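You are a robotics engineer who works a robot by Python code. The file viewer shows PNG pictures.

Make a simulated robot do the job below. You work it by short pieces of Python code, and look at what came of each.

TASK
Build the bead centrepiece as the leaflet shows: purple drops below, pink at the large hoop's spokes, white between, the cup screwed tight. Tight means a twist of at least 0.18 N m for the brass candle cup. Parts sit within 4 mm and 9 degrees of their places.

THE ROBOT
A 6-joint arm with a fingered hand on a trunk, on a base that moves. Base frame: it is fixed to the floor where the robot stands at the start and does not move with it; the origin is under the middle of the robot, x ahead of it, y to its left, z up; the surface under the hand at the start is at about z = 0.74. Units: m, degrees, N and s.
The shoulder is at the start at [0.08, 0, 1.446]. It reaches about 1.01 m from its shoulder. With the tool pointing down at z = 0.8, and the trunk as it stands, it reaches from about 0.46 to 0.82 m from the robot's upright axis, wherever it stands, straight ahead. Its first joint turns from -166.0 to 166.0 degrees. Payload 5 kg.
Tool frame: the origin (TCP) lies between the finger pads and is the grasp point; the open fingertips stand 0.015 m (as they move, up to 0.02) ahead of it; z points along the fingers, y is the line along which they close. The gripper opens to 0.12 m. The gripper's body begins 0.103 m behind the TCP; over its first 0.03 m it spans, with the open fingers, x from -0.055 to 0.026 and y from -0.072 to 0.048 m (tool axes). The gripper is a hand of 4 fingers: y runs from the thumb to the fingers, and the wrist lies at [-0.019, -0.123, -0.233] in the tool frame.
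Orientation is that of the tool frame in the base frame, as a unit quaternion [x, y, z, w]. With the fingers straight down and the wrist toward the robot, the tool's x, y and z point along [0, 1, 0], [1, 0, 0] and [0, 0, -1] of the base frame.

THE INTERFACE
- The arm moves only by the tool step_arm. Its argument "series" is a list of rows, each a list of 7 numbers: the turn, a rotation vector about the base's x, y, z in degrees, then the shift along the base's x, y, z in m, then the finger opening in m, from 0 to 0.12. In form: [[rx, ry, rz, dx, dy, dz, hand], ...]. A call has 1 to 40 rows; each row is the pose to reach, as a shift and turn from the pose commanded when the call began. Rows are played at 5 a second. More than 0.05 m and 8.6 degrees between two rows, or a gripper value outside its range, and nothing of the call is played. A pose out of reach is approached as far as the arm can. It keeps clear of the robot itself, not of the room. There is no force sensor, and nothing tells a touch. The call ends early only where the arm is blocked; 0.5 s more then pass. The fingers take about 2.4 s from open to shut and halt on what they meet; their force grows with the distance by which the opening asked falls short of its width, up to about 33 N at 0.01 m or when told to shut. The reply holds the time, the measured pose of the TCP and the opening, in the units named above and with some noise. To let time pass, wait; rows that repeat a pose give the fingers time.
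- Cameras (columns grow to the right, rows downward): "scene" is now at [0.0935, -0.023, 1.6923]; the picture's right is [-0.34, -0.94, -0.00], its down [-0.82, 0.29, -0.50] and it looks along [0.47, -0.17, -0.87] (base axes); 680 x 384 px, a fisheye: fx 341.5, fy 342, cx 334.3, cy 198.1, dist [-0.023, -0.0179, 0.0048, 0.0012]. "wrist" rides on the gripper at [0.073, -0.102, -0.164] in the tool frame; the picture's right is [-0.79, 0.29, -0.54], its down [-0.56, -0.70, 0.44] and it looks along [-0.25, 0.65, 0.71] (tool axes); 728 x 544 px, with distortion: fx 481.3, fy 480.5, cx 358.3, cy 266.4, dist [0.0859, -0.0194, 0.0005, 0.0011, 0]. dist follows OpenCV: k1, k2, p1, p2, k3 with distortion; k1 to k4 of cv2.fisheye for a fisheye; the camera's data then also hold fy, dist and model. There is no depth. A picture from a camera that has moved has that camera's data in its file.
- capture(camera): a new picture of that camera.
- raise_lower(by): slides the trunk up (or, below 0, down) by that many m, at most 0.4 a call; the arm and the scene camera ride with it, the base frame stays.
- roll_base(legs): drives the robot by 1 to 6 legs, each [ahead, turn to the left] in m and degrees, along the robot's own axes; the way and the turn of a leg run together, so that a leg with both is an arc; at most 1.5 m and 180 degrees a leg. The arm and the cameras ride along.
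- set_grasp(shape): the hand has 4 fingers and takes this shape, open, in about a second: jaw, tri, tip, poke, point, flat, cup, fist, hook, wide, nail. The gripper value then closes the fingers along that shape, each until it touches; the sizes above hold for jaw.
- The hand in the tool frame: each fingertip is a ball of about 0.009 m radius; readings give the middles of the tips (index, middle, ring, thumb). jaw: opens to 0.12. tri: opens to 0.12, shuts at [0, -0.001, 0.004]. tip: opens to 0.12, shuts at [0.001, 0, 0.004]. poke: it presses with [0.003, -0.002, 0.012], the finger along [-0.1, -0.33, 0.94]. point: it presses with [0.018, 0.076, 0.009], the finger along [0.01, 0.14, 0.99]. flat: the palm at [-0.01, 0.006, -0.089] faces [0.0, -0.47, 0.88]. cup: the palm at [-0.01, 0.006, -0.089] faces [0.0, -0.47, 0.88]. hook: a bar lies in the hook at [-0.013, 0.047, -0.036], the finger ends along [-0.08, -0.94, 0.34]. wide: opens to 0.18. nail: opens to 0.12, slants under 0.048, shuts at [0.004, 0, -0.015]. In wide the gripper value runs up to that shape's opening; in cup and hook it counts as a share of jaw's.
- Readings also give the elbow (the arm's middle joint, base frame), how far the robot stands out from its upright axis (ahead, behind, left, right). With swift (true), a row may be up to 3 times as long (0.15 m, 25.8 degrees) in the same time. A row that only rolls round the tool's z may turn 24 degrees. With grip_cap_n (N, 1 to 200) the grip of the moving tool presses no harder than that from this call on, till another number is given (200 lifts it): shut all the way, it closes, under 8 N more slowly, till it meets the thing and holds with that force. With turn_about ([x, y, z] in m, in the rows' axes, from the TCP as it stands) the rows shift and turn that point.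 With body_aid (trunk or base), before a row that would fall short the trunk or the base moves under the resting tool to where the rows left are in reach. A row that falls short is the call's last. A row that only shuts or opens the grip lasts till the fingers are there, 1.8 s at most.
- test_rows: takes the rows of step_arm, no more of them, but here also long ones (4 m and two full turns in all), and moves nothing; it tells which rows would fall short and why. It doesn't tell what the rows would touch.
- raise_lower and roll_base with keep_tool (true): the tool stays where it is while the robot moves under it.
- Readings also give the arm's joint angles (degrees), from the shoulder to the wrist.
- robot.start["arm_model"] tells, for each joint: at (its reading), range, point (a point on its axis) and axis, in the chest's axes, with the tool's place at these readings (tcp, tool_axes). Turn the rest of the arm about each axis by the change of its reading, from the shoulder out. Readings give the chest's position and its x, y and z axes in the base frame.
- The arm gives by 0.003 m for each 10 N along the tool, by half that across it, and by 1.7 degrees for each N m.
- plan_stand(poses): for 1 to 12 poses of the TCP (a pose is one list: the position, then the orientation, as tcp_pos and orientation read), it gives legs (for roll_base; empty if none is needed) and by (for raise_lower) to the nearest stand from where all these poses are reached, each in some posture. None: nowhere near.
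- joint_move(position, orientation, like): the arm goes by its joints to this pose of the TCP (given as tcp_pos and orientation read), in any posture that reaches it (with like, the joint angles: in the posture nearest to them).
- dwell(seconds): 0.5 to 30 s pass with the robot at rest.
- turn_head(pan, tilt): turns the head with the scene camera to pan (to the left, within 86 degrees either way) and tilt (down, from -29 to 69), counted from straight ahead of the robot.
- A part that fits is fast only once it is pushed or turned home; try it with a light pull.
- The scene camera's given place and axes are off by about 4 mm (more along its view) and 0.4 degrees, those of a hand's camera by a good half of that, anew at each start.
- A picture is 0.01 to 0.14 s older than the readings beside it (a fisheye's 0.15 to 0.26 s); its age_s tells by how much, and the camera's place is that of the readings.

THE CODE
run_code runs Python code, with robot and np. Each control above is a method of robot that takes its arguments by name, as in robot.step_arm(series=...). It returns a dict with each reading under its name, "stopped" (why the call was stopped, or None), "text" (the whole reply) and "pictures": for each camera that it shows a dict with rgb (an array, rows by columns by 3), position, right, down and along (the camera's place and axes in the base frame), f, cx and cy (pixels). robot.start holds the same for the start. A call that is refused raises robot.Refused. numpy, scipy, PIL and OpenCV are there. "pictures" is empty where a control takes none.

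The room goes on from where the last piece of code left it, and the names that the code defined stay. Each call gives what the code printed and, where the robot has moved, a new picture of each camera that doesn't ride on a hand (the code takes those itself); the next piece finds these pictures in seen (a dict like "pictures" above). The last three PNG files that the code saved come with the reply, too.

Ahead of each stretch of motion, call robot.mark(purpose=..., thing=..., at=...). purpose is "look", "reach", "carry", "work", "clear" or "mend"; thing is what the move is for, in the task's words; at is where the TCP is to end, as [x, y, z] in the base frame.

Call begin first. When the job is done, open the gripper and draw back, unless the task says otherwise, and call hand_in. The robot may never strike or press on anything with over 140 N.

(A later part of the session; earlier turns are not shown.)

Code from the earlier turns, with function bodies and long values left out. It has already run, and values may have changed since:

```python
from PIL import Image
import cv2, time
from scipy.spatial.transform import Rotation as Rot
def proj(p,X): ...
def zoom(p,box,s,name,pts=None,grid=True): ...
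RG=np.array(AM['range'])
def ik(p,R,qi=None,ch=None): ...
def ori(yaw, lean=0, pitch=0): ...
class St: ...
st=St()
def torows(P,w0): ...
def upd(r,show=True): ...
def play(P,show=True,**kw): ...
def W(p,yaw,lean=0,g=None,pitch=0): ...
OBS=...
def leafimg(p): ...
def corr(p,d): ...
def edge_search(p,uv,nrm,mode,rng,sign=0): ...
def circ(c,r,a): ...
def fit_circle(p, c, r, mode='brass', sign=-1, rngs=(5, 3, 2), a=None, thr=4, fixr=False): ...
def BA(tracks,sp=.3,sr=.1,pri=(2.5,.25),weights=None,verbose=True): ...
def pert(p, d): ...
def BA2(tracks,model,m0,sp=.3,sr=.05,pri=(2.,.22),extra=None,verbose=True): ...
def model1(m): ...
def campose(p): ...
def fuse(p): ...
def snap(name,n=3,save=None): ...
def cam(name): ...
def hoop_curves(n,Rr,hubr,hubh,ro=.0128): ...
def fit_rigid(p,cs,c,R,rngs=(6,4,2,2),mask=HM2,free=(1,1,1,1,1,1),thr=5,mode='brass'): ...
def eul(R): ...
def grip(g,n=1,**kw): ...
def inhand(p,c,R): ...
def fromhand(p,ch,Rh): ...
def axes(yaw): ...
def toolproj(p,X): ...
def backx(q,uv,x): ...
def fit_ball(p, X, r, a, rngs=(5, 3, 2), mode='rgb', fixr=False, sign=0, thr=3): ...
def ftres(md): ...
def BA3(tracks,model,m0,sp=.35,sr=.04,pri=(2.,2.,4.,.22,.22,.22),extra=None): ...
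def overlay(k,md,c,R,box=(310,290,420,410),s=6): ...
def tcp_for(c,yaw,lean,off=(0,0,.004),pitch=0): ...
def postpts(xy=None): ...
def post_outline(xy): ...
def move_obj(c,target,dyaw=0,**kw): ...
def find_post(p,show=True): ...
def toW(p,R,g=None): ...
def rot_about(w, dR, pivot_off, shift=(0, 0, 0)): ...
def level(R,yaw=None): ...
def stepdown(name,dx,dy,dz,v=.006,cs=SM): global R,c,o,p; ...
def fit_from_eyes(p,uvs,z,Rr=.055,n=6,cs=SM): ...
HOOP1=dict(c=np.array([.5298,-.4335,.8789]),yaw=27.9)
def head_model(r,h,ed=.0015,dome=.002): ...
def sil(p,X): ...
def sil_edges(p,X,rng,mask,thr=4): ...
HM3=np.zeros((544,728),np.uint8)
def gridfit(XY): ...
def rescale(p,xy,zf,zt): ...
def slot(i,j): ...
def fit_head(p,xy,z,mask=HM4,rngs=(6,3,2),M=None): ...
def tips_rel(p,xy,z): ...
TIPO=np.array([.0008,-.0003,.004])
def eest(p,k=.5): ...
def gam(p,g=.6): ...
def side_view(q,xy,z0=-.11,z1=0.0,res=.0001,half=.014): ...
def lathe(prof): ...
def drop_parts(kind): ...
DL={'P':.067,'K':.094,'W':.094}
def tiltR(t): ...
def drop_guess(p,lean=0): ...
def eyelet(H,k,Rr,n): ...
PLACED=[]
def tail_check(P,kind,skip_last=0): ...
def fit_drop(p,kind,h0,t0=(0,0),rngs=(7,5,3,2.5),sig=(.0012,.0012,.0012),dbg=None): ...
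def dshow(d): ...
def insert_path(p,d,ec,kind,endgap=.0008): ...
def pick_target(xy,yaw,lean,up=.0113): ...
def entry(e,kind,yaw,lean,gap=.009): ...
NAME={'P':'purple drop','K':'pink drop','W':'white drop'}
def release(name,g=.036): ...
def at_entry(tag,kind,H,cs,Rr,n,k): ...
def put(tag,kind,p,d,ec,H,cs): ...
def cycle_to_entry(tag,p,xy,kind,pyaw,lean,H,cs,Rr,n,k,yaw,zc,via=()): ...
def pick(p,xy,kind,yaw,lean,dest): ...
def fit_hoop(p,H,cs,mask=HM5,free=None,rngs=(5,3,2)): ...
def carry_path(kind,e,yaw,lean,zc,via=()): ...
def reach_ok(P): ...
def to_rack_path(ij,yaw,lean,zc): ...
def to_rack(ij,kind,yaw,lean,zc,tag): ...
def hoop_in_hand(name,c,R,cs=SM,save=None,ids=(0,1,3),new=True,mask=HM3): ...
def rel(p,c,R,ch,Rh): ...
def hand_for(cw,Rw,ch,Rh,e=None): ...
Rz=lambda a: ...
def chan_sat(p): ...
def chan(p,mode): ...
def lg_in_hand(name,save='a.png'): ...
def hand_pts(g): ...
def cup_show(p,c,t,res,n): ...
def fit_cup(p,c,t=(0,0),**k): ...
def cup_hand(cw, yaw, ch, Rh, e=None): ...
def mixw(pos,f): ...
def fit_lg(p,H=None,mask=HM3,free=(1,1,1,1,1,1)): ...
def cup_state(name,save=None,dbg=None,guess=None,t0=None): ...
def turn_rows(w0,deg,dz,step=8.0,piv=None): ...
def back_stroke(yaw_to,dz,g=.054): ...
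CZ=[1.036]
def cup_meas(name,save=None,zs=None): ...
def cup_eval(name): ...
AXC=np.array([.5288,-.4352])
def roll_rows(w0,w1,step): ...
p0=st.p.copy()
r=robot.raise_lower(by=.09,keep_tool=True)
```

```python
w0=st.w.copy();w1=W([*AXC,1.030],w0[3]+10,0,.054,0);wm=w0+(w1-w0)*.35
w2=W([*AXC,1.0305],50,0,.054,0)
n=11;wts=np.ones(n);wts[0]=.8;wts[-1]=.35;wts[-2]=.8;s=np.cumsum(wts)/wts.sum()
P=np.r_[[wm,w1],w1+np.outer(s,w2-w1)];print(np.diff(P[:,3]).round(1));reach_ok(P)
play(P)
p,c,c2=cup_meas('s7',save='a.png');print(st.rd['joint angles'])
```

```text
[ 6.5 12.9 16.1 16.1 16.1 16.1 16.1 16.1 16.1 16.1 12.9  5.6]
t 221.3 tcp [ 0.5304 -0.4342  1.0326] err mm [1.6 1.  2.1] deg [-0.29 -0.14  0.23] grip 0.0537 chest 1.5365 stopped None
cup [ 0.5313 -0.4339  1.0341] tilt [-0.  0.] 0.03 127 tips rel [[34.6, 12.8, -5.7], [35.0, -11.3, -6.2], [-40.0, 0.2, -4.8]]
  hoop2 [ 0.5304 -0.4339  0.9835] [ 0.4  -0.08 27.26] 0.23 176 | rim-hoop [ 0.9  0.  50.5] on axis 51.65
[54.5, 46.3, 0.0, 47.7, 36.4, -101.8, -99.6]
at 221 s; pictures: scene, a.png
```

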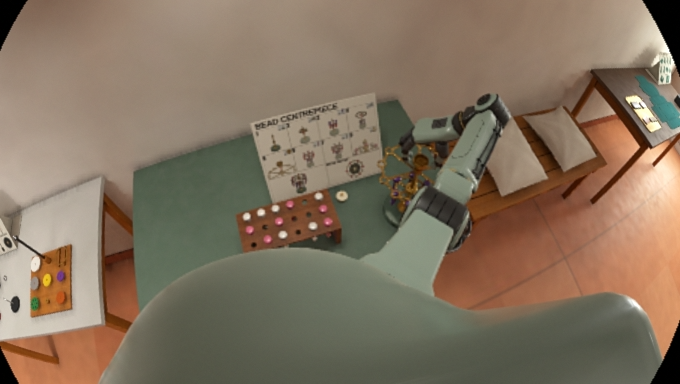

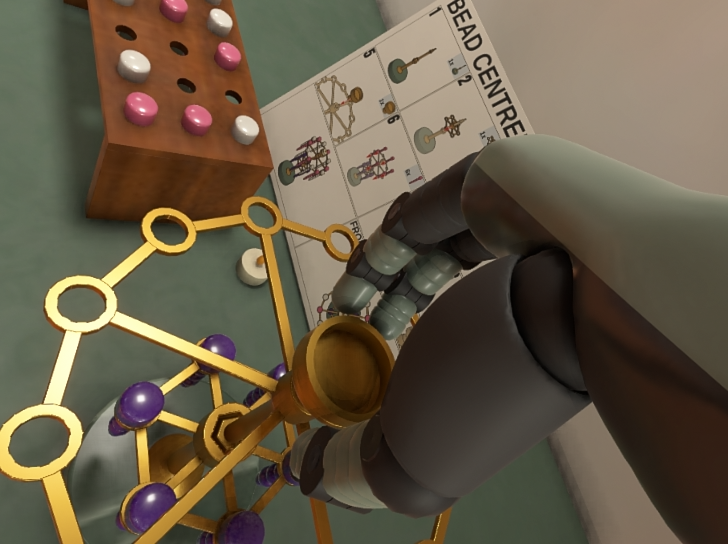

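```python
AXC=np.array([.5294,-.4347])
def stroke(z0,dz,y1=-160,cap=8,step=10.5):
    w=W([*AXC,z0],st.w[3],0,.02,0)
    play([w,w],grip_cap_n=cap,show=False);grip(.02)
    w1=W([*AXC,z0+dz],y1,0,.02,0);P=roll_rows(st.w,w1,step);reach_ok(P);play(P)
def swing(z,y=50):
    w=st.w.copy();w[6]=.055;play([w],show=False)
    P=roll_rows(st.w,W([*AXC,z],y,0,.055,0),16.5);reach_ok(P);play(P)
robot.mark(purpose='work',thing='brass candle cup',at=[.530,-.4335,1.030])
w=W([*AXC,1.029],st.w[3],0,.02,0);play([w,w,w,w],grip_cap_n=8)
p,c,c2=cup_meas('s8')
P=roll_rows(st.w,W([*AXC,1.028],-160,0,.02,0),10.5);reach_ok(P);play(P)
p,c,c2=cup_meas('s9',save='a.png');print(st.rd['joint angles'],st.rd['fingertips'])
```

```text
t 222.7 tcp [ 0.5311 -0.4341  1.0309] err mm [1.7 0.6 1.9] deg [-0.11  0.04  0.01] grip 0.0378 chest 1.5365 stopped None
cup [ 0.5318 -0.4338  1.0343] tilt [0.1 0. ] 0.02 127 tips rel [[27.4, 12.2, -9.0], [27.1, -10.1, -8.7], [-31.7, 0.6, -5.8]]
  hoop2 [ 0.5309 -0.4339  0.9841] [ 0.32  0.02 27.38] 0.24 176 | rim-hoop [ 0.9  0.1 50.3] on axis 51.46
would fall short: row 18, 19, 20, 21 (row 18: the arm is stretched; short by 0.002 m and 155.0 degrees; another posture of the arm reaches the last pose; with body_aid the robot looks for a place from which the rows are in reach)
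fingertips at the last pose, as now bent (base frame): [[0.507, -0.454, 1.025], [0.5, -0.433, 1.025], [0.526, -0.4, 1.102], [0.559, -0.423, 1.027]]
Traceback (most recent call last):
  File "code116", line 12, in <module>
    P=roll_rows(st.w,W([*AXC,1.028],-160,0,.02,0),10.5);reach_ok(P);play(P)
                                                        ~~~~~~~~^^^
  File "code72", line 4, in reach_ok
    if 'every row is in reach' not in t: print(t);raise RuntimeError('reach')
                                                  ^^^^^^^^^^^^^^^^^^^^^^^^^^^
RuntimeError: reach
at 223 s; pictures: scene
```

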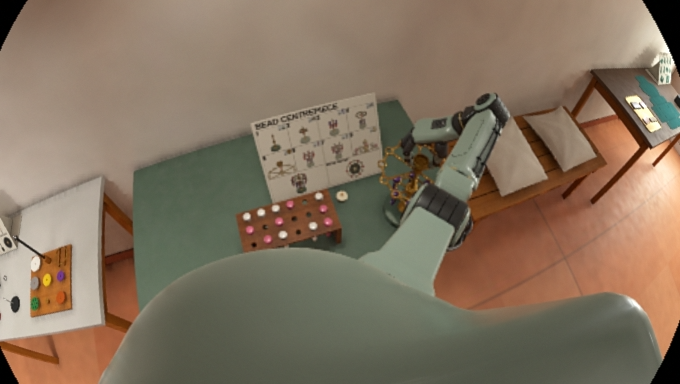

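```python
def torows(P,w0):
    R0=ori(*w0[3:6]);out=[];prev=np.zeros(3)
    for p in P:
        v=np.degrees(Rot.from_matrix(ori(*p[3:6])@R0.T).as_rotvec());a=np.linalg.norm(v)
        if a>90:
            v2=v*(a-360)/a
            if np.linalg.norm(v2-prev)<np.linalg.norm(v-prev): v=v2
        prev=v;out.append([float(x) for x in list(v)+list(p[:3]-w0[:3])]+[float(np.clip(p[6],0,.18))])
    return out
P=roll_rows(st.w,W([*AXC,1.028],-160,0,.02,0),10.5);print(np.array(torows(P,st.w))[-5:]);reach_ok(P);play(P)
p,c,c2=cup_meas('s9',save='a.png');print(st.rd['joint angles'],st.rd['fingertips'])
```

```text
[[  -0.       -0.     -173.25      0.        0.       -0.0008    0.02  ]
 [  -0.       -0.     -183.75      0.        0.       -0.0009    0.02  ]
 [  -0.       -0.     -194.25      0.        0.       -0.0009    0.02  ]
 [  -0.       -0.     -204.75      0.        0.       -0.001     0.02  ]
 [  -0.       -0.     -210.        0.        0.       -0.001     0.02  ]]
t 227.4 tcp [ 0.5294 -0.4332  1.0303] err mm [0.  1.5 2.3] deg [ 0.    0.   -0.21] grip 0.0394 chest 1.535 stopped None
cup [ 0.5299 -0.433   1.0344] tilt [-0.1 -0.3] 0.13 128 tips rel [[26.7, 12.7, -8.8], [27.6, -10.9, -9.1], [-30.5, 1.2, -7.1]]
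  hoop2 [ 0.5308 -0.433   0.9858] [ 0.01 -0.57 27.32] 0.13 106 | rim-hoop [-0.9 -0.1 48.6] on axis 49.69
[33.8, 48.7, 0.0, 42.4, -31.5, -111.8, 119.9] [[0.0123, 0.0263, 0.0047], [-0.0113, 0.0273, 0.005], [-0.0332, -0.0052, -0.0772], [0.0006, -0.0308, 0.003]]
at 227 s; pictures: scene, a.png
```

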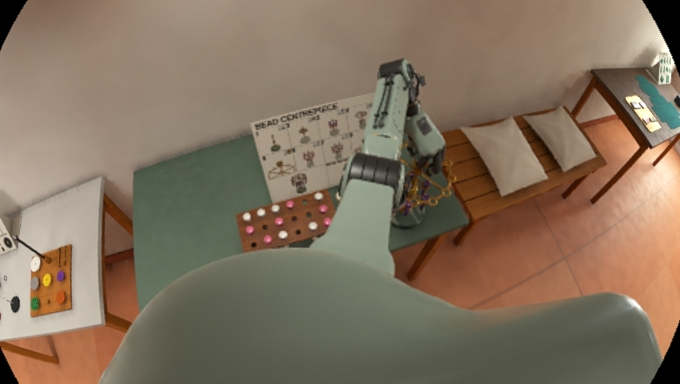

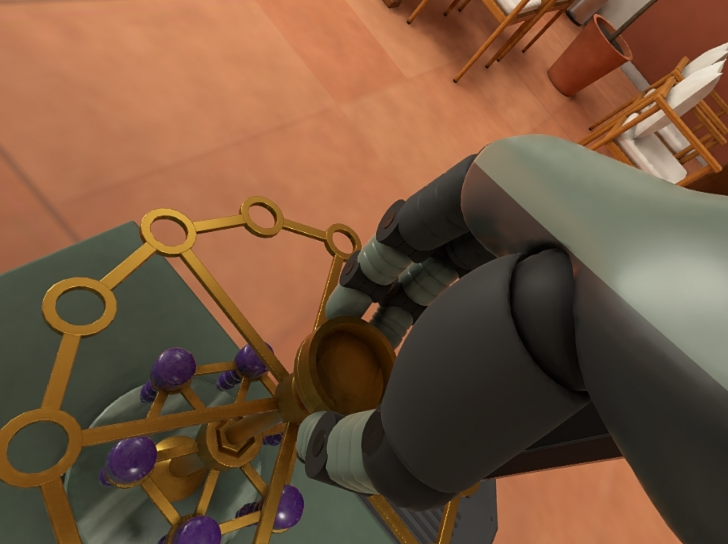

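```python
robot.mark(purpose='work',thing='brass candle cup',at=[.530,-.4335,1.029])
swing(1.0285)
p,c,c2=cup_meas('s10')
def stroke(dz,y1=-160,cap=8,step=10.5):
    grip(.02,grip_cap_n=cap,show=False)
    P=roll_rows(st.w,W([*AXC,st.w[2]+dz],y1,0,.02,0),step);reach_ok(P);play(P)
stroke(-.0014)
p,c,c2=cup_meas('s11',save='a.png');print(st.rd['fingertips'])
```

```text
t 232.3 tcp [ 0.5289 -0.4344  1.0303] err mm [-0.5  0.3  1.8] deg [-0.15 -0.07 -0.13] grip 0.0543 chest 1.5351 stopped None
cup [ 0.5305 -0.4333  1.0336] tilt [0.  0.2] 0.03 130 tips rel [[35.4, 10.6, -8.0], [34.9, -10.7, -7.8], [-37.8, 0.8, -6.1]]
  hoop2 [ 0.5298 -0.4333  0.9834] [ 0.36 -0.1  27.19] 0.24 180 | rim-hoop [ 0.7 -0.1 50.2] on axis 51.06
t 238.8 tcp [ 0.53   -0.4335  1.0302] err mm [0.6 1.2 3.1] deg [-0.03  0.16  0.2 ] grip 0.0395 chest 1.5351 stopped None
cup [ 0.5291 -0.4329  1.0337] tilt [-0.2 -0.1] 0.2 129 tips rel [[26.6, 11.4, -7.5], [27.3, -9.9, -8.8], [-30.4, 1.4, -6.6]]
  hoop2 [ 0.5302 -0.4329  0.986 ] [-0.07 -0.54 27.36] 0.22 107 | rim-hoop [-1.1 -0.  47.7] on axis 49.06
[[0.0109, 0.0266, 0.0042], [-0.0104, 0.0272, 0.0055], [-0.0336, -0.0043, -0.0774], [0.0011, -0.0305, 0.0031]]
at 239 s; pictures: scene, a.png
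```

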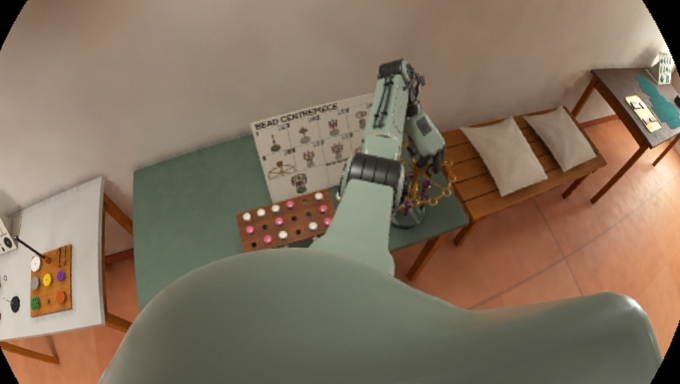

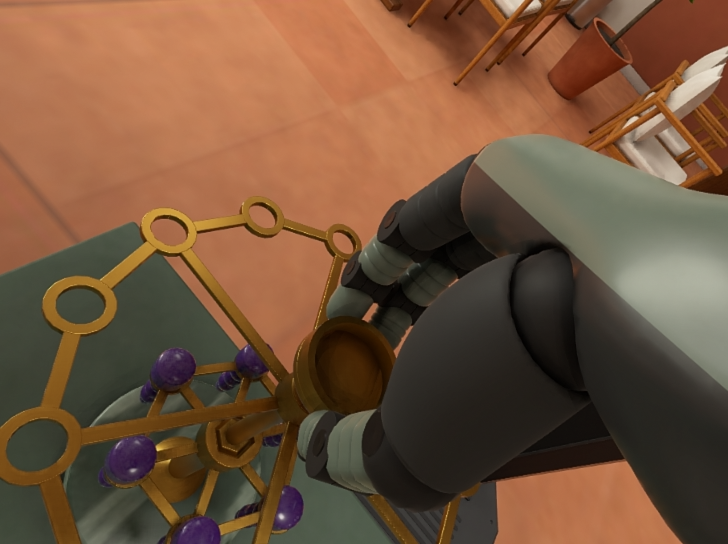

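```python
def tipang():
    f=np.array(st.rd['fingertips'])[[0,1,3]];return (f[:,0]*1e3).round(1),round(float((f[0,0]+f[1,0])/2-f[2,0])*1e3,1)
cnt=12
for i in range(2):
    robot.mark(purpose='work',thing='brass candle cup',at=[.530,-.4335,float(st.w[2]+.002)])
    swing(1.0278-.0006*i);p,c,c2=cup_meas(f's{cnt}');cnt+=1;print('open',tipang())
    stroke(-.0006);p,c,c2=cup_meas(f's{cnt}',save='a.png');cnt+=1;ta=tipang();print('end',ta)
    if abs(ta[1])>2.2 or abs(eul(fit_lg(p)[1])[2]-27.3)>1: break
```

```text
t 244.0 tcp [ 0.5289 -0.4339  1.0287] err mm [-0.5  0.8  0.9] deg [-0.07  0.15  0.23] grip 0.0551 chest 1.5351 stopped None
cup [ 0.5304 -0.4336  1.0332] tilt [-0.2  0.1] 0.07 127 tips rel [[35.3, 11.5, -9.3], [36.2, -10.7, -7.3], [-39.0, 0.8, -6.6]]
  hoop2 [ 0.5297 -0.4337  0.9837] [ 0.33 -0.14 27.26] 0.24 175 | rim-hoop [ 0.8  0.1 49.5] on axis 50.48
open (array([ 10.9, -11.3,   0.6]), -0.8)
t 249.9 tcp [ 0.5289 -0.434   1.0282] err mm [-0.5  0.7  1. ] deg [-0.29 -0.22  0.04] grip 0.0397 chest 1.5351 stopped None
cup [ 0.5288 -0.4334  1.0318] tilt [-0.2 -0.1] 0.06 127 tips rel [[26.3, 13.3, -8.7], [28.1, -10.8, -7.4], [-31.7, 1.4, -6.6]]
  hoop2 [ 0.5304 -0.4334  0.9855] [-0.   -0.76 27.37] 0.23 104 | rim-hoop [-1.5  0.  46.3] on axis 48.19
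end (array([ 12.2, -11.9,   0.4]), -0.3)
t 254.8 tcp [ 0.5297 -0.4342  1.0273] err mm [0.3 0.5 0.1] deg [ 0.14 -0.29  0.01] grip 0.055 chest 1.5351 stopped None
cup [ 0.5307 -0.4341  1.0323] tilt [-0.1  0. ] 0.03 128 tips rel [[35.2, 11.1, -8.8], [35.6, -11.1, -8.9], [-39.4, 0.5, -7.3]]
  hoop2 [ 0.53   -0.4341  0.9835] [ 0.43 -0.17 27.25] 0.25 172 | rim-hoop [ 0.7 -0.  48.8] on axis 49.69
open (array([ 10.4, -11.8,  -0.3]), -0.4)
t 261.5 tcp [ 0.5294 -0.4337  1.0297] err mm [0.  1.  3.1] deg [0.   0.   0.11] grip 0.039 chest 1.5348 stopped None
cup [ 0.5296 -0.433   1.0319] tilt [-0.2 -0.2] 0.03 129 tips rel [[27.5, 11.4, -8.5], [26.9, -10.5, -7.2], [-30.7, 0.8, -6.0]]
  hoop2 [ 0.5308 -0.4329  0.9859] [ 0.04 -0.65 27.36] 0.21 105 | rim-hoop [-1.3 -0.1 46.1] on axis 47.63
end (array([ 10.4, -11.5,  -0.1]), -0.5)
at 261 s; pictures: scene, a.png
```

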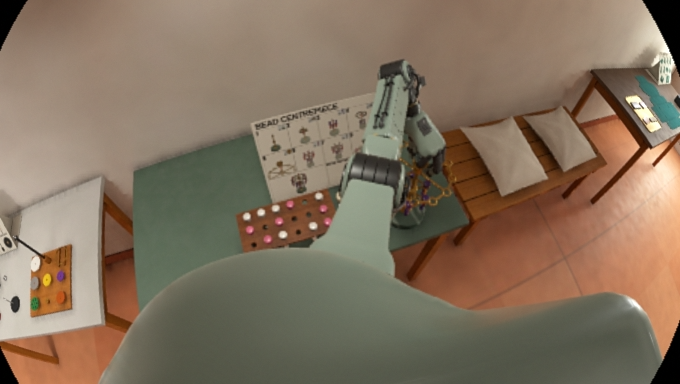

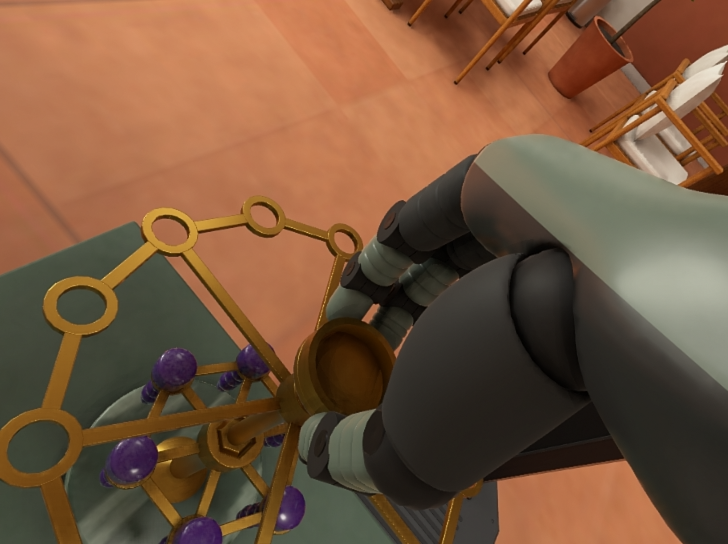

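```python
def cup_meas(name,save=None):
    p=snap(name,n=4,save=save);c2,R2,res2,n2,E=fit_lg(p)
    o=[fit_cup(p,np.array([c2[0]+.0005*np.sign(st.w[3]),c2[1],CZ[-1]+dz]),np.zeros(2),tsig=1.) for dz in (0,-.001,-.002,.001)]
    c,t,res,n=max(o,key=lambda r:r[3]/(r[2]+.2));cup_show(p,c,t,res,n)
    v=c-p['position'];u=v[:2]/np.linalg.norm(v[:2]);zc=c[2]+((c2-c)[:2]@u)*v[2]/np.linalg.norm(v[:2])
    print('  hoop2',c2,eul(R2),round(res2,2),n2,'| rim-hoop',((c-c2)*1e3).round(1),'on axis',round((zc-c2[2])*1e3,2))
    CZ.append(c[2]);p['ax']=(zc-c2[2])*1e3;p['hy']=eul(R2)[2];return p,c,c2
last=47.63
for i in range(2):
    robot.mark(purpose='work',thing='brass candle cup',at=[.530,-.4335,float(st.w[2]+.002)])
    swing(1.0268-.0007*i);p,c,c2=cup_meas(f's{cnt}');cnt+=1;print('open',tipang())
    stroke(-.0007,cap=5);p,c,c2=cup_meas(f's{cnt}',save='a.png');cnt+=1;ta=tipang();print('end',ta,'advance',round(last-p['ax'],2))
    adv=last-p['ax'];last=p['ax']
    if abs(ta[1])>2.2 or abs(p['hy']-27.35)>.6 or adv<.45: break
```

```text
t 266.4 tcp [ 0.5309 -0.4335  1.028 ] err mm [1.5 1.2 1.2] deg [-0.01 -0.36  0.12] grip 0.0544 chest 1.5348 stopped None
cup [ 0.531  -0.4334  1.0312] tilt [-0.3  0.3] 0.2 129 tips rel [[35.9, 9.9, -8.9], [35.9, -12.3, -8.8], [-39.0, -0.8, -6.3]]
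  hoop2 [ 0.5309 -0.4332  0.9826] [ 0.32 -0.19 27.25] 0.24 173 | rim-hoop [ 0.1 -0.2 48.7] on axis 48.7
open (array([ 10. , -12.2,  -0.6]), -0.5)
t 272.4 tcp [ 0.5285 -0.4332  1.03  ] err mm [-0.9  1.5  3.9] deg [ 0.    0.   -0.05] grip 0.0353 chest 1.5347 stopped None
cup [ 0.5296 -0.4333  1.0319] tilt [-0.  -0.4] 0.03 131 tips rel [[28.2, 10.7, -7.2], [27.5, -12.5, -6.7], [-30.7, 0.3, -5.9]]
  hoop2 [ 0.5309 -0.4332  0.9866] [ 0.03 -0.85 27.3 ] 0.24 103 | rim-hoop [-1.3 -0.1 45.3] on axis 46.88
end (array([ 10.8, -12.4,   0.3]), -1.1) advance 0.75
t 278.1 tcp [ 0.5294 -0.4343  1.0277] err mm [0.  0.4 1.6] deg [-0.15 -0.07  0.12] grip 0.0554 chest 1.5348 stopped None
cup [ 0.5296 -0.4338  1.0321] tilt [-0.3  0.7] 0.03 132 tips rel [[36.6, 11.6, -9.1], [35.9, -13.0, -8.5], [-38.7, -0.4, -7.1]]
  hoop2 [ 0.5297 -0.4335  0.984 ] [ 0.29 -0.08 27.22] 0.25 179 | rim-hoop [-0.1 -0.3 48.1] on axis 47.87
open (array([ 12. , -12.6,   0. ]), -0.3)
t 284.1 tcp [ 0.5305 -0.4349  1.0269] err mm [ 1.1 -0.2  1.5] deg [-0.19  0.13  0.11] grip 0.0393 chest 1.5357 stopped None
cup [ 0.5299 -0.433   1.0303] tilt [-0.  -0.2] 0.02 123 tips rel [[27.0, 13.9, -9.0], [27.8, -9.4, -9.1], [-30.7, 2.1, -7.2]]
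  hoop2 [ 0.531  -0.4329  0.985 ] [ 0.02 -0.54 25.81] 0.21 109 | rim-hoop [-1.1 -0.1 45.3] on axis 46.6
end (array([ 12.4, -10.9,   0.7]), 0.0) advance 0.28
at 284 s; pictures: scene, a.png
```

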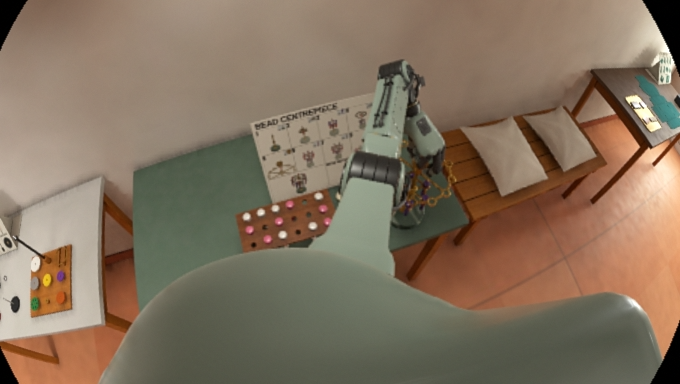

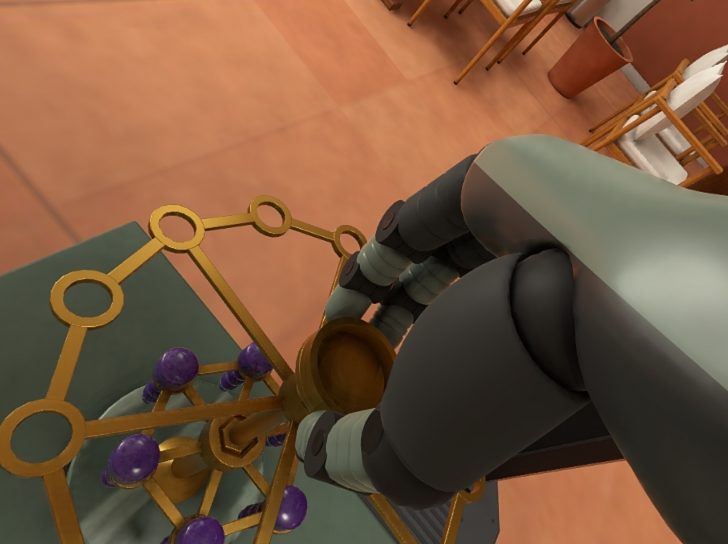

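```python
def stand_ortho(name,z=.765,half=.1,s=3000):
    p=cam(name);g=np.arange(-half,half,1/s);Xg,Yg=np.meshgrid(g,g)
    Wp=np.c_[.530-Yg.ravel(),-.4335-Xg.ravel(),np.full(Xg.size,z)]
    uv=proj(p,Wp).astype(np.float32).reshape(*Xg.shape,2)
    return cv2.remap(gam(p,.6) if not isinstance(gam(p,.6),dict) else gam(p,.6)['rgb'],uv[...,0],uv[...,1],cv2.INTER_CUBIC)
print(cnt)
ims=[zoom(gam(cam(k),.6),(50,330,290,544),3,None) for k in ('s17','s19')]
Image.fromarray(np.hstack(ims)).save('b.png')
for k in ('s9','s15','s17','s19'):
    p=cam(k);o=[]
    for j in range(6):
        e=eyelet(HOOP1,j,.055,6);u=proj(p,e[None]+[0,0,.008])[0]
        if 20<u[0]<290 and u[1]<520:
            xy,res,n=fit_head(p,e[:2],e[2],mask=HM3);o.append((j,np.degrees(np.arctan2(*(xy-[.5303,-.4333])[::-1])).round(1),(xy*1e3).round(1).tolist(),round(res,2),n))
    print(k,o)
```

```text
20
s9 [(1, np.float64(87.0), [533.1, -379.5], 0.22, 35), (3, np.float64(-151.0), [482.9, -459.5], 0.26, 35), (4, np.float64(-91.0), [529.3, -488.9], 0.29, 45), (5, np.float64(-32.1), [577.7, -463.1], 0.41, 43)]
s15 [(1, np.float64(86.9), [533.3, -379.1], 0.24, 37), (3, np.float64(-151.1), [483.1, -459.4], 0.23, 39), (4, np.float64(-90.7), [529.6, -488.5], 0.37, 46), (5, np.float64(-32.1), [577.7, -463.0], 0.33, 39)]
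s17 [(1, np.float64(86.7), [533.4, -379.3], 0.26, 38), (3, np.float64(-150.8), [483.0, -459.7], 0.21, 35), (4, np.float64(-90.7), [529.6, -488.9], 0.33, 46), (5, np.float64(-32.4), [577.8, -463.4], 0.28, 41)]
s19 [(1, np.float64(86.5), [533.6, -379.6], 0.25, 37), (3, np.float64(-150.7), [483.3, -459.6], 0.28, 35), (4, np.float64(-90.5), [529.9, -488.6], 0.49, 43), (5, np.float64(-32.3), [577.7, -463.3], 0.32, 45)]
at 284 s; pictures: b.png
```

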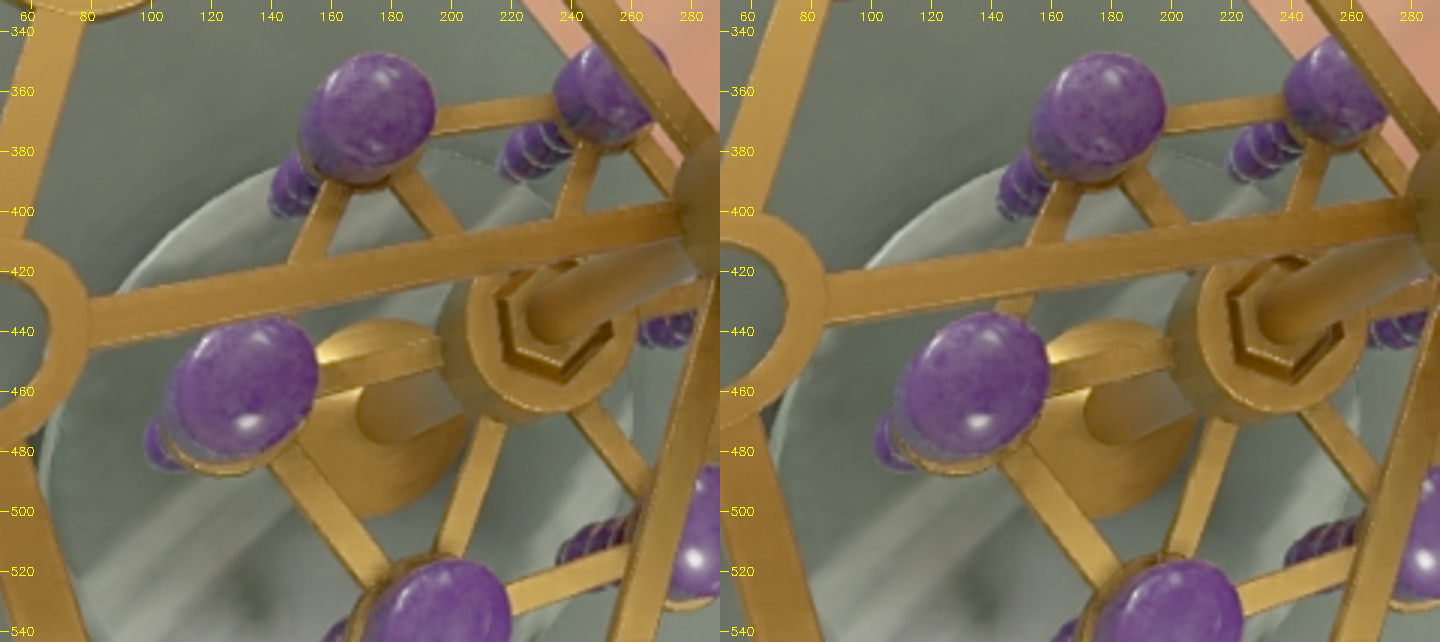

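```python
robot.mark(purpose='work',thing='brass candle cup',at=[.530,-.4335,1.027])
swing(1.0256);p,c,c2=cup_meas('s20',save='a.png');print('open',tipang())
def headang(name):
    p=cam(name);o=[]
    for j in range(6):
        e=eyelet(HOOP1,j,.055,6);u=proj(p,e[None]+[0,0,.008])[0]
        if 20<u[0]<300 and u[1]<520:
            xy,res,n=fit_head(p,e[:2],e[2],mask=HM3)
            if n>25: o.append((j,float(np.degrees(np.arctan2(*(xy-[.5303,-.4333])[::-1])).round(1)),round(res,2)))
    return o
print(headang('s18'),headang('s20'))
ims=[zoom(gam(cam(nme),.7),(250,340,350,440),5,None) for nme in ('s14','s18','s20')]
Image.fromarray(np.hstack(ims)).save('b.png')
```

```text
t 289.2 tcp [ 0.5304 -0.435   1.0274] err mm [ 1.  -0.3  1.8] deg [ 0.18 -0.19  0.01] grip 0.0544 chest 1.5358 stopped None
cup [ 0.5302 -0.4342  1.0315] tilt [-0.2  0.5] 0.22 128 tips rel [[35.5, 10.2, -9.4], [37.2, -11.5, -7.9], [-38.5, -0.5, -7.1]]
  hoop2 [ 0.5302 -0.4339  0.9839] [ 0.38 -0.1  26.04] 0.24 174 | rim-hoop [ 0.1 -0.3 47.7] on axis 47.68
open (array([ 10.7, -11. ,   0.1]), -0.2)
[(1, 89.2, 0.2), (2, 148.9, 0.29), (3, -151.1, 0.26)] [(1, 88.6, 0.3), (2, 149.1, 0.27), (3, -150.4, 0.18)]
at 289 s; pictures: scene, a.png, b.png
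```

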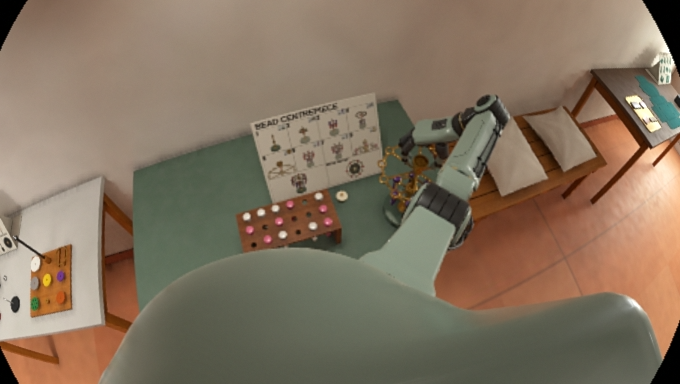

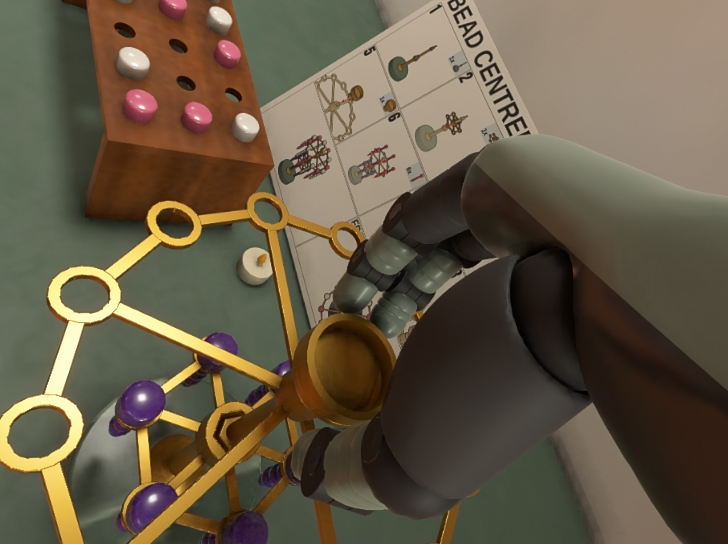

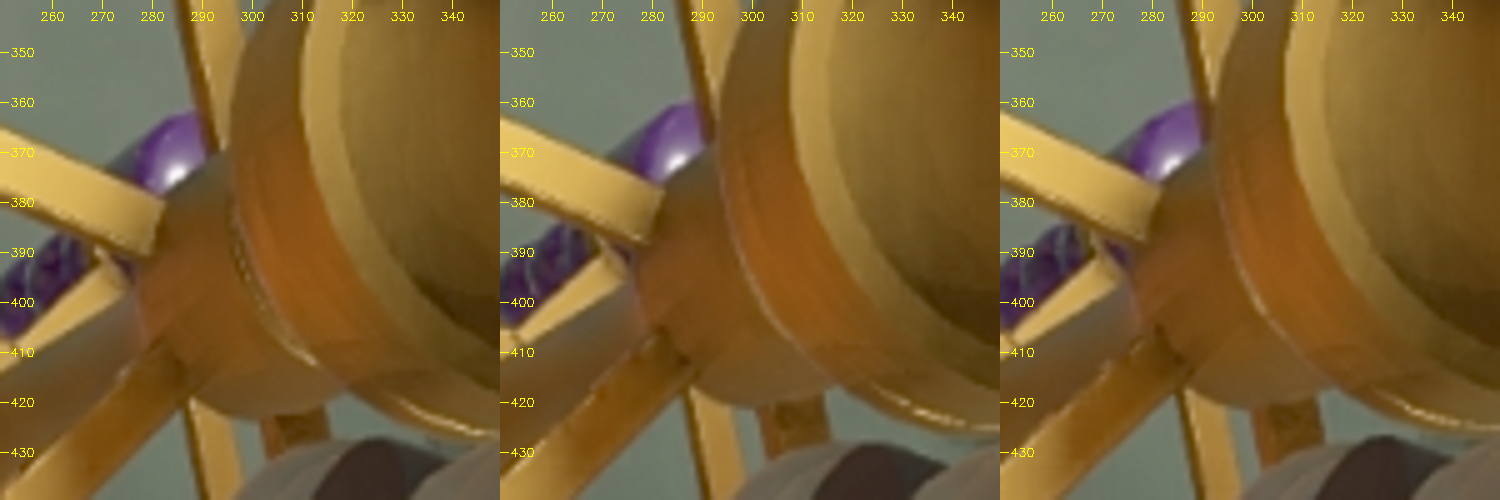

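```python
def yawerr(p): return np.degrees(Rot.from_matrix(p['fR']@ori(*p['w'][3:6]).T).as_rotvec()).round(2)
print('free',yawerr(cam('s20')))
robot.mark(purpose='work',thing='brass candle cup (tighten)',at=[.530,-.4335,1.027])
w=W([*AXC,1.0262],50,0,.02,0);play([w,w,w,w],grip_cap_n=11)
p,c,c2=cup_meas('s21');print('gripped',yawerr(p),tipang(),st.rd['joint angles'],headang('s21'))
P=roll_rows(st.w,W([*AXC,1.0242],30,0,.02,0),5);play(P)
p,c,c2=cup_meas('s22',save='a.png');print('turned',yawerr(p),tipang(),st.rd['joint angles'],headang('s22'))
```

```text
free [ 0.1  -0.19  0.06]
t 291.6 tcp [ 0.5309 -0.4347  1.0273] err mm [1.5 0.  1.1] deg [ 0.18 -0.19 -0.24] grip 0.0386 chest 1.5357 stopped None
cup [ 0.5306 -0.4343  1.0309] tilt [-0.3  0.3] 0.02 129 tips rel [[27.9, 10.1, -7.6], [27.5, -11.9, -8.8], [-29.9, -0.8, -6.8]]
  hoop2 [ 0.5305 -0.4341  0.9831] [ 0.46 -0.23 25.99] 0.26 172 | rim-hoop [ 0.1 -0.2 47.8] on axis 47.85
gripped [ 0.1  -0.14 -0.22] (array([ 10.8, -11.2,  -0.3]), 0.1) [54.6, 46.5, 0.0, 46.2, 36.6, -100.8, -99.9] [(1, 88.5, 0.22), (2, 149.2, 0.28), (3, -152.0, 0.58)]
t 293.1 tcp [ 0.5297 -0.4332  1.0282] err mm [0.3 1.5 4. ] deg [0.16 0.04 0.41] grip 0.036 chest 1.5356 stopped None
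cup [ 0.5301 -0.4342  1.0312] tilt [-0.1  0.4] 0.01 130 tips rel [[25.4, 14.5, -8.6], [27.9, -10.3, -8.6], [-28.3, -3.7, -6.5]]
  hoop2 [ 0.5295 -0.4341  0.9851] [ 0.07  0.4  25.16] 0.25 186 | rim-hoop [ 0.5 -0.1 46. ] on axis 46.71
turned [0.14 0.11 0.37] (array([ 14.1, -10.8,  -3.8]), 5.5) [55.4, 38.2, 0.0, 61.9, 37.1, -95.7, -80.5] [(0, 29.1, 0.22), (1, 89.1, 0.24), (2, 149.1, 0.39), (4, -93.1, 0.15)]
at 293 s; pictures: scene, a.png
```

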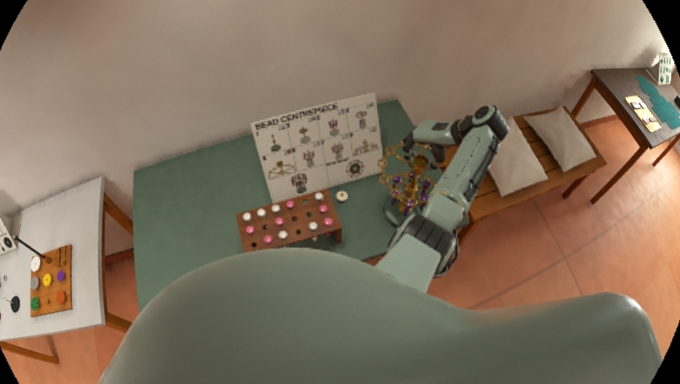

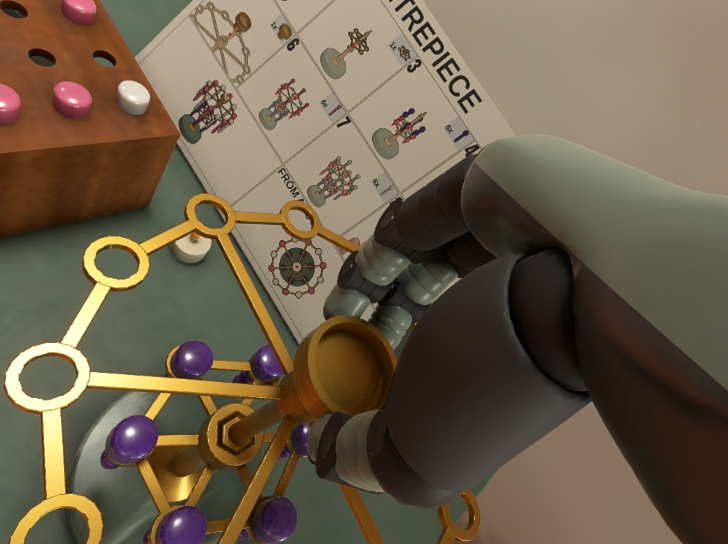

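```python
P=roll_rows(st.w,W([*AXC,1.0240],15,0,.02,0),5);play(P)
p,c,c2=cup_meas('s23',save='a.png');print('turned',yawerr(p),tipang(),st.rd['joint angles'],headang('s23'),st.rd['fingertips'])
```

```text
t 294.3 tcp [ 0.5306 -0.4342  1.0268] err mm [1.2 0.5 2.8] deg [0.07 0.09 0.69] grip 0.0373 chest 1.5348 stopped None
cup [ 0.5307 -0.4337  1.0294] tilt [-0.1  0.2] 0.01 132 tips rel [[27.0, 11.2, -7.7], [26.6, -11.0, -8.2], [-30.1, -2.1, -6.1]]
  hoop2 [ 0.53   -0.4331  0.9822] [ 0.41 -0.3  24.82] 0.26 183 | rim-hoop [ 0.6 -0.5 47.2] on axis 48.21
turned [0.1  0.1  0.68] (array([ 11.4, -10.8,  -1.2]), 1.5) [55.3, 32.8, 0.0, 71.6, 34.7, -90.5, -66.3] [(0, 30.3, 0.3), (1, 89.1, 0.43), (2, 148.3, 0.58), (4, -93.4, 0.2)] [[0.0114, 0.0274, 0.0047], [-0.0108, 0.0268, 0.0052], [-0.0337, -0.0055, -0.0781], [-0.0012, -0.0298, 0.0032]]
at 294 s; pictures: scene, a.png
```

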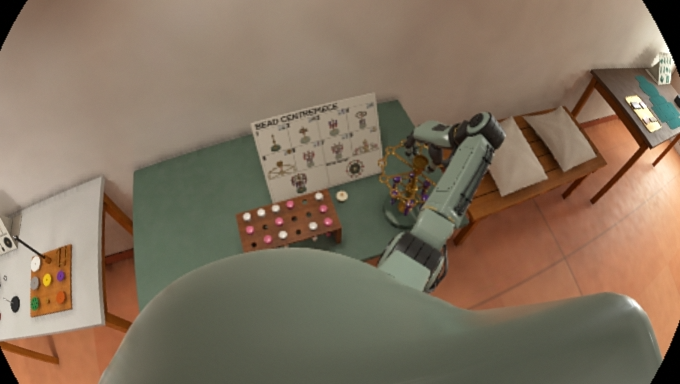

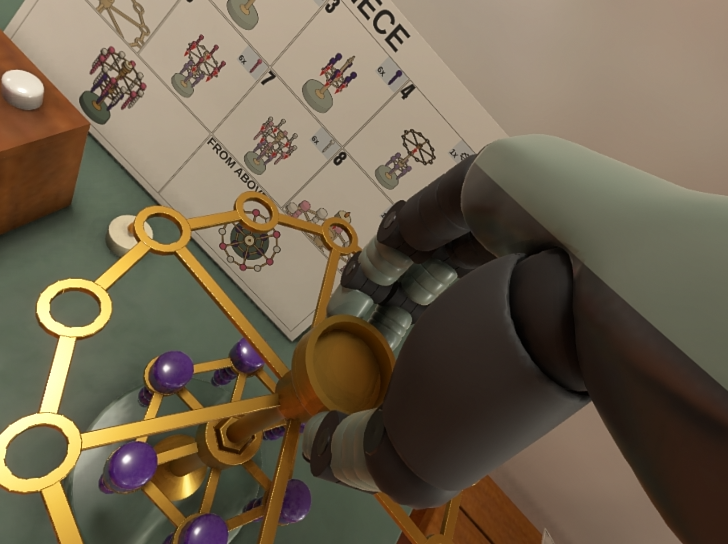

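```python
ims=[zoom(gam(cam(nme),.6),(280,260,440,490),3,None) for nme in ('s21','s22','s23')]
Image.fromarray(np.hstack(ims)).save('b.png')
def shift(a,b,box):
    x0,y0,x1,y1=box
    A=cv2.cvtColor(cam(a)['rgb'],cv2.COLOR_RGB2GRAY).astype(np.float32);B=cv2.cvtColor(cam(b)['rgb'],cv2.COLOR_RGB2GRAY).astype(np.float32)
    f=lambda I:cv2.Laplacian(cv2.GaussianBlur(np.log(I+10),(0,0),1.2),cv2.CV_32F)
    r=cv2.matchTemplate(f(B)[y0-14:y1+14,x0-14:x1+14],f(A)[y0:y1,x0:x1],cv2.TM_CCOEFF_NORMED);j=np.unravel_index(r.argmax(),r.shape);return j[1]-14,j[0]-14,round(float(r.max()),2)
for b in ('s22','s23','s19','s17','s13'):
    print(b,'thumb',shift('s21',b,(312,420,380,475)),'index',shift('s21',b,(345,255,395,300)),'middle',shift('s21',b,(385,275,430,320)))
```

```text
s22 thumb (np.int64(7), np.int64(4), 0.55) index (np.int64(-3), np.int64(1), 0.81) middle (np.int64(-1), np.int64(-1), 0.77)
s23 thumb (np.int64(2), np.int64(2), 0.69) index (np.int64(0), np.int64(1), 0.74) middle (np.int64(0), np.int64(0), 0.67)
s19 thumb (np.int64(-2), np.int64(1), 0.62) index (np.int64(-2), np.int64(1), 0.54) middle (np.int64(1), np.int64(-1), 0.32)
s17 thumb (np.int64(-1), np.int64(0), 0.62) index (np.int64(-1), np.int64(2), 0.58) middle (np.int64(-1), np.int64(2), 0.39)
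s13 thumb (np.int64(1), np.int64(2), 0.63) index (np.int64(-1), np.int64(1), 0.57) middle (np.int64(1), np.int64(0), 0.4)
at 294 s; pictures: b.png
```

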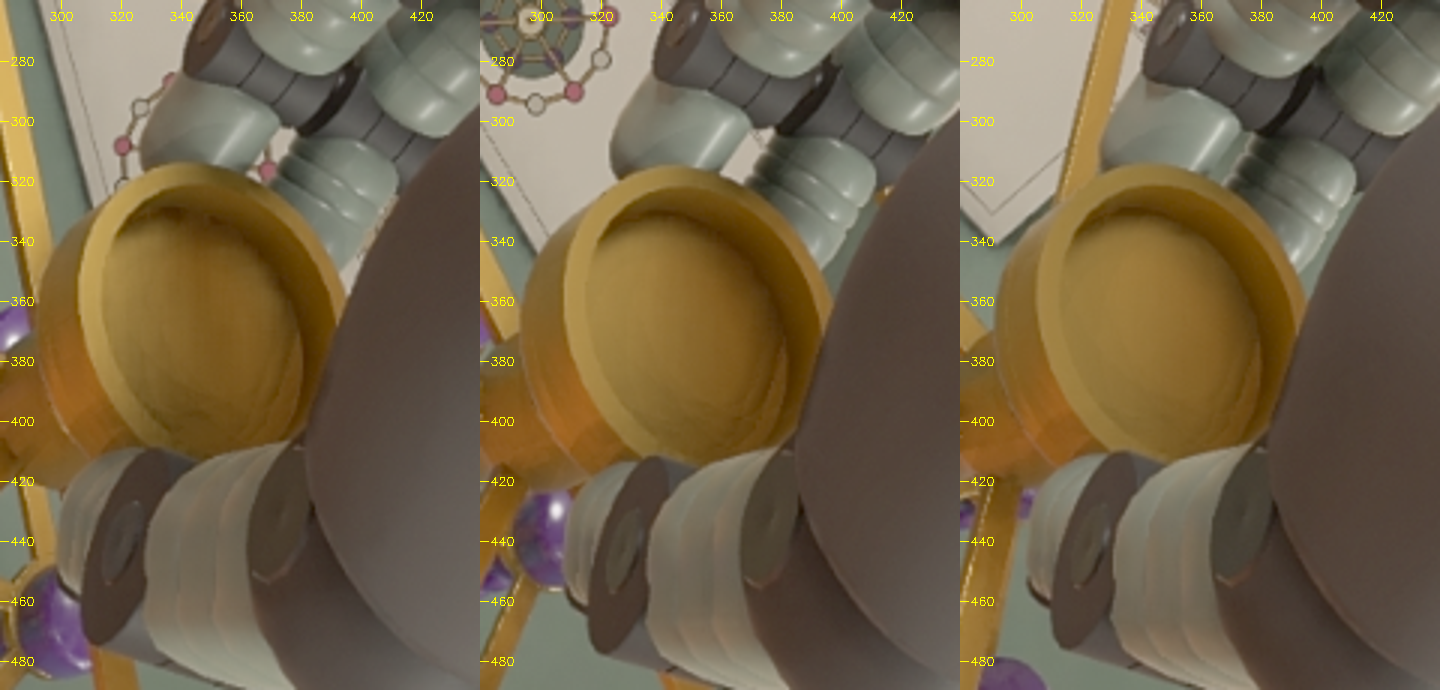

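```python
grip(.02,2,grip_cap_n=20)
p,c,c2=cup_meas('s24');print('gripped',yawerr(p),tipang(),headang('s24'))
P=roll_rows(st.w,W([*AXC,1.0238],3,0,.02,0),4);play(P)
p,c,c2=cup_meas('s25',save='a.png');print('turned',yawerr(p),tipang(),st.rd['joint angles'],headang('s25'),st.rd['fingertips'])
for b in ('s24','s25'):
    print(b,'thumb',shift('s21',b,(312,420,380,475)),'index',shift('s21',b,(345,255,395,300)),'middle',shift('s21',b,(385,275,430,320)))
```

```text
t 294.8 tcp [ 0.5304 -0.4342  1.0267] err mm [1.  0.5 2.7] deg [0.   0.   0.69] grip 0.0371 chest 1.5348 stopped None
cup [ 0.5309 -0.4337  1.029 ] tilt [-0.1  0.1] 0.03 134 tips rel [[26.6, 11.4, -7.3], [26.6, -10.9, -6.0], [-29.2, -1.4, -5.3]]
  hoop2 [ 0.5299 -0.4332  0.9833] [ 0.09  0.18 24.85] 0.27 181 | rim-hoop [ 1.  -0.5 45.7] on axis 47.14
gripped [0.05 0.04 0.72] (array([ 11.4, -10.9,  -0.7]), 1.0) [(0, 30.2, 0.37), (1, 89.4, 0.34), (2, 148.3, 0.61), (4, -93.5, 0.18)]
t 295.9 tcp [ 0.5302 -0.434   1.0268] err mm [0.8 0.7 3. ] deg [ 0.25 -0.4   1.13] grip 0.0354 chest 1.5345 stopped None
cup [ 0.5305 -0.4338  1.0303] tilt [-0.2  0.2] 0.01 133 tips rel [[25.6, 12.2, -7.1], [24.5, -11.5, -6.5], [-29.5, -3.6, -5.4]]
  hoop2 [ 0.5295 -0.4332  0.985 ] [ 0.33  0.43 24.61] 0.25 187 | rim-hoop [ 1.1 -0.6 45.3] on axis 46.94
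turned [ 0.25 -0.35  1.09] (array([ 11.9, -11.8,  -2.9]), 3.0) [54.8, 28.9, 0.0, 78.0, 31.5, -86.2, -55.1] [(0, 31.5, 0.41), (1, 88.9, 0.32)] [[0.0119, 0.0264, 0.0048], [-0.0118, 0.0249, 0.0041], [-0.0328, -0.0052, -0.0779], [-0.0029, -0.0289, 0.0027]]
s24 thumb (np.int64(2), np.int64(1), 0.66) index (np.int64(0), np.int64(1), 0.79) middle (np.int64(0), np.int64(1), 0.75)
s25 thumb (np.int64(6), np.int64(2), 0.49) index (np.int64(-1), np.int64(2), 0.64) middle (np.int64(0), np.int64(1), 0.59)
at 296 s; pictures: scene, a.png
```

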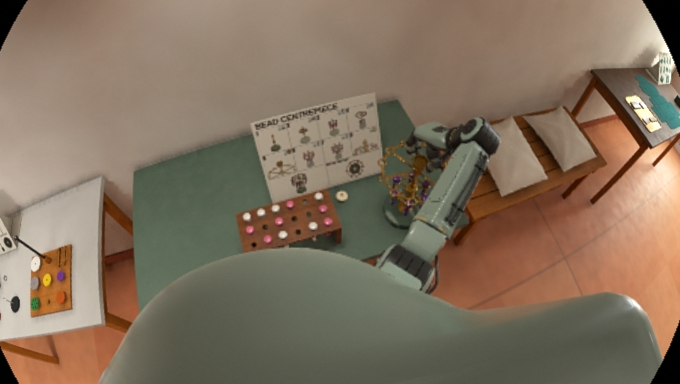

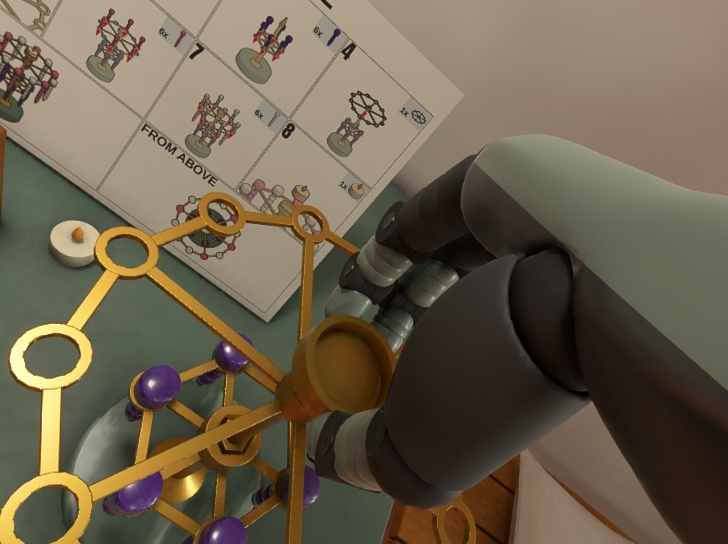

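```python
robot.mark(purpose='clear',thing='brass candle cup',at=[.530,-.4335,1.06])
w=st.w.copy();w[6]=.056;w[2]+=.002;play([w])
p,c,c2=cup_meas('s26',save='a.png');print('released',yawerr(p),headang('s26'))
print(DL,NAME,TIPO,OBS.keys(),PLACED)
```

```text
t 296.6 tcp [ 0.5303 -0.4342  1.027 ] err mm [0.9 0.5 1.2] deg [ 0.09 -0.24  0.49] grip 0.0391 chest 1.5345 stopped None
cup [ 0.5309 -0.4341  1.0298] tilt [-0.1  0.1] 0.03 132 tips rel [[27.1, 12.3, -7.1], [27.2, -11.3, -7.5], [-32.1, -4.9, -5.8]]
  hoop2 [ 0.5299 -0.4335  0.9845] [ 0.28  0.51 25.35] 0.25 183 | rim-hoop [ 1.1 -0.7 45.3] on axis 46.88
released [ 0.13 -0.22  0.33] [(0, 31.4, 0.42), (1, 89.0, 0.28), (2, 148.0, 0.3)]
{'P': 0.067, 'K': 0.094, 'W': 0.094} {'P': 'purple drop', 'K': 'pink drop', 'W': 'white drop'} [ 0.0008 -0.0003  0.004 ] dict_keys(['table', 'rack', 'leaf', 'post', 'hoop2', 'hoop1', 'candle']) [('P', array([ 0.5283, -0.4887,  0.8788])), ('P', array([ 0.4823, -0.4032,  0.879 ])), ('P', array([ 0.5786, -0.4077,  0.8791])), ('P', array([ 0.5764, -0.4623,  0.8791])), ('P', array([ 0.5317, -0.3785,  0.8791]))]
at 297 s; pictures: scene, a.png
```

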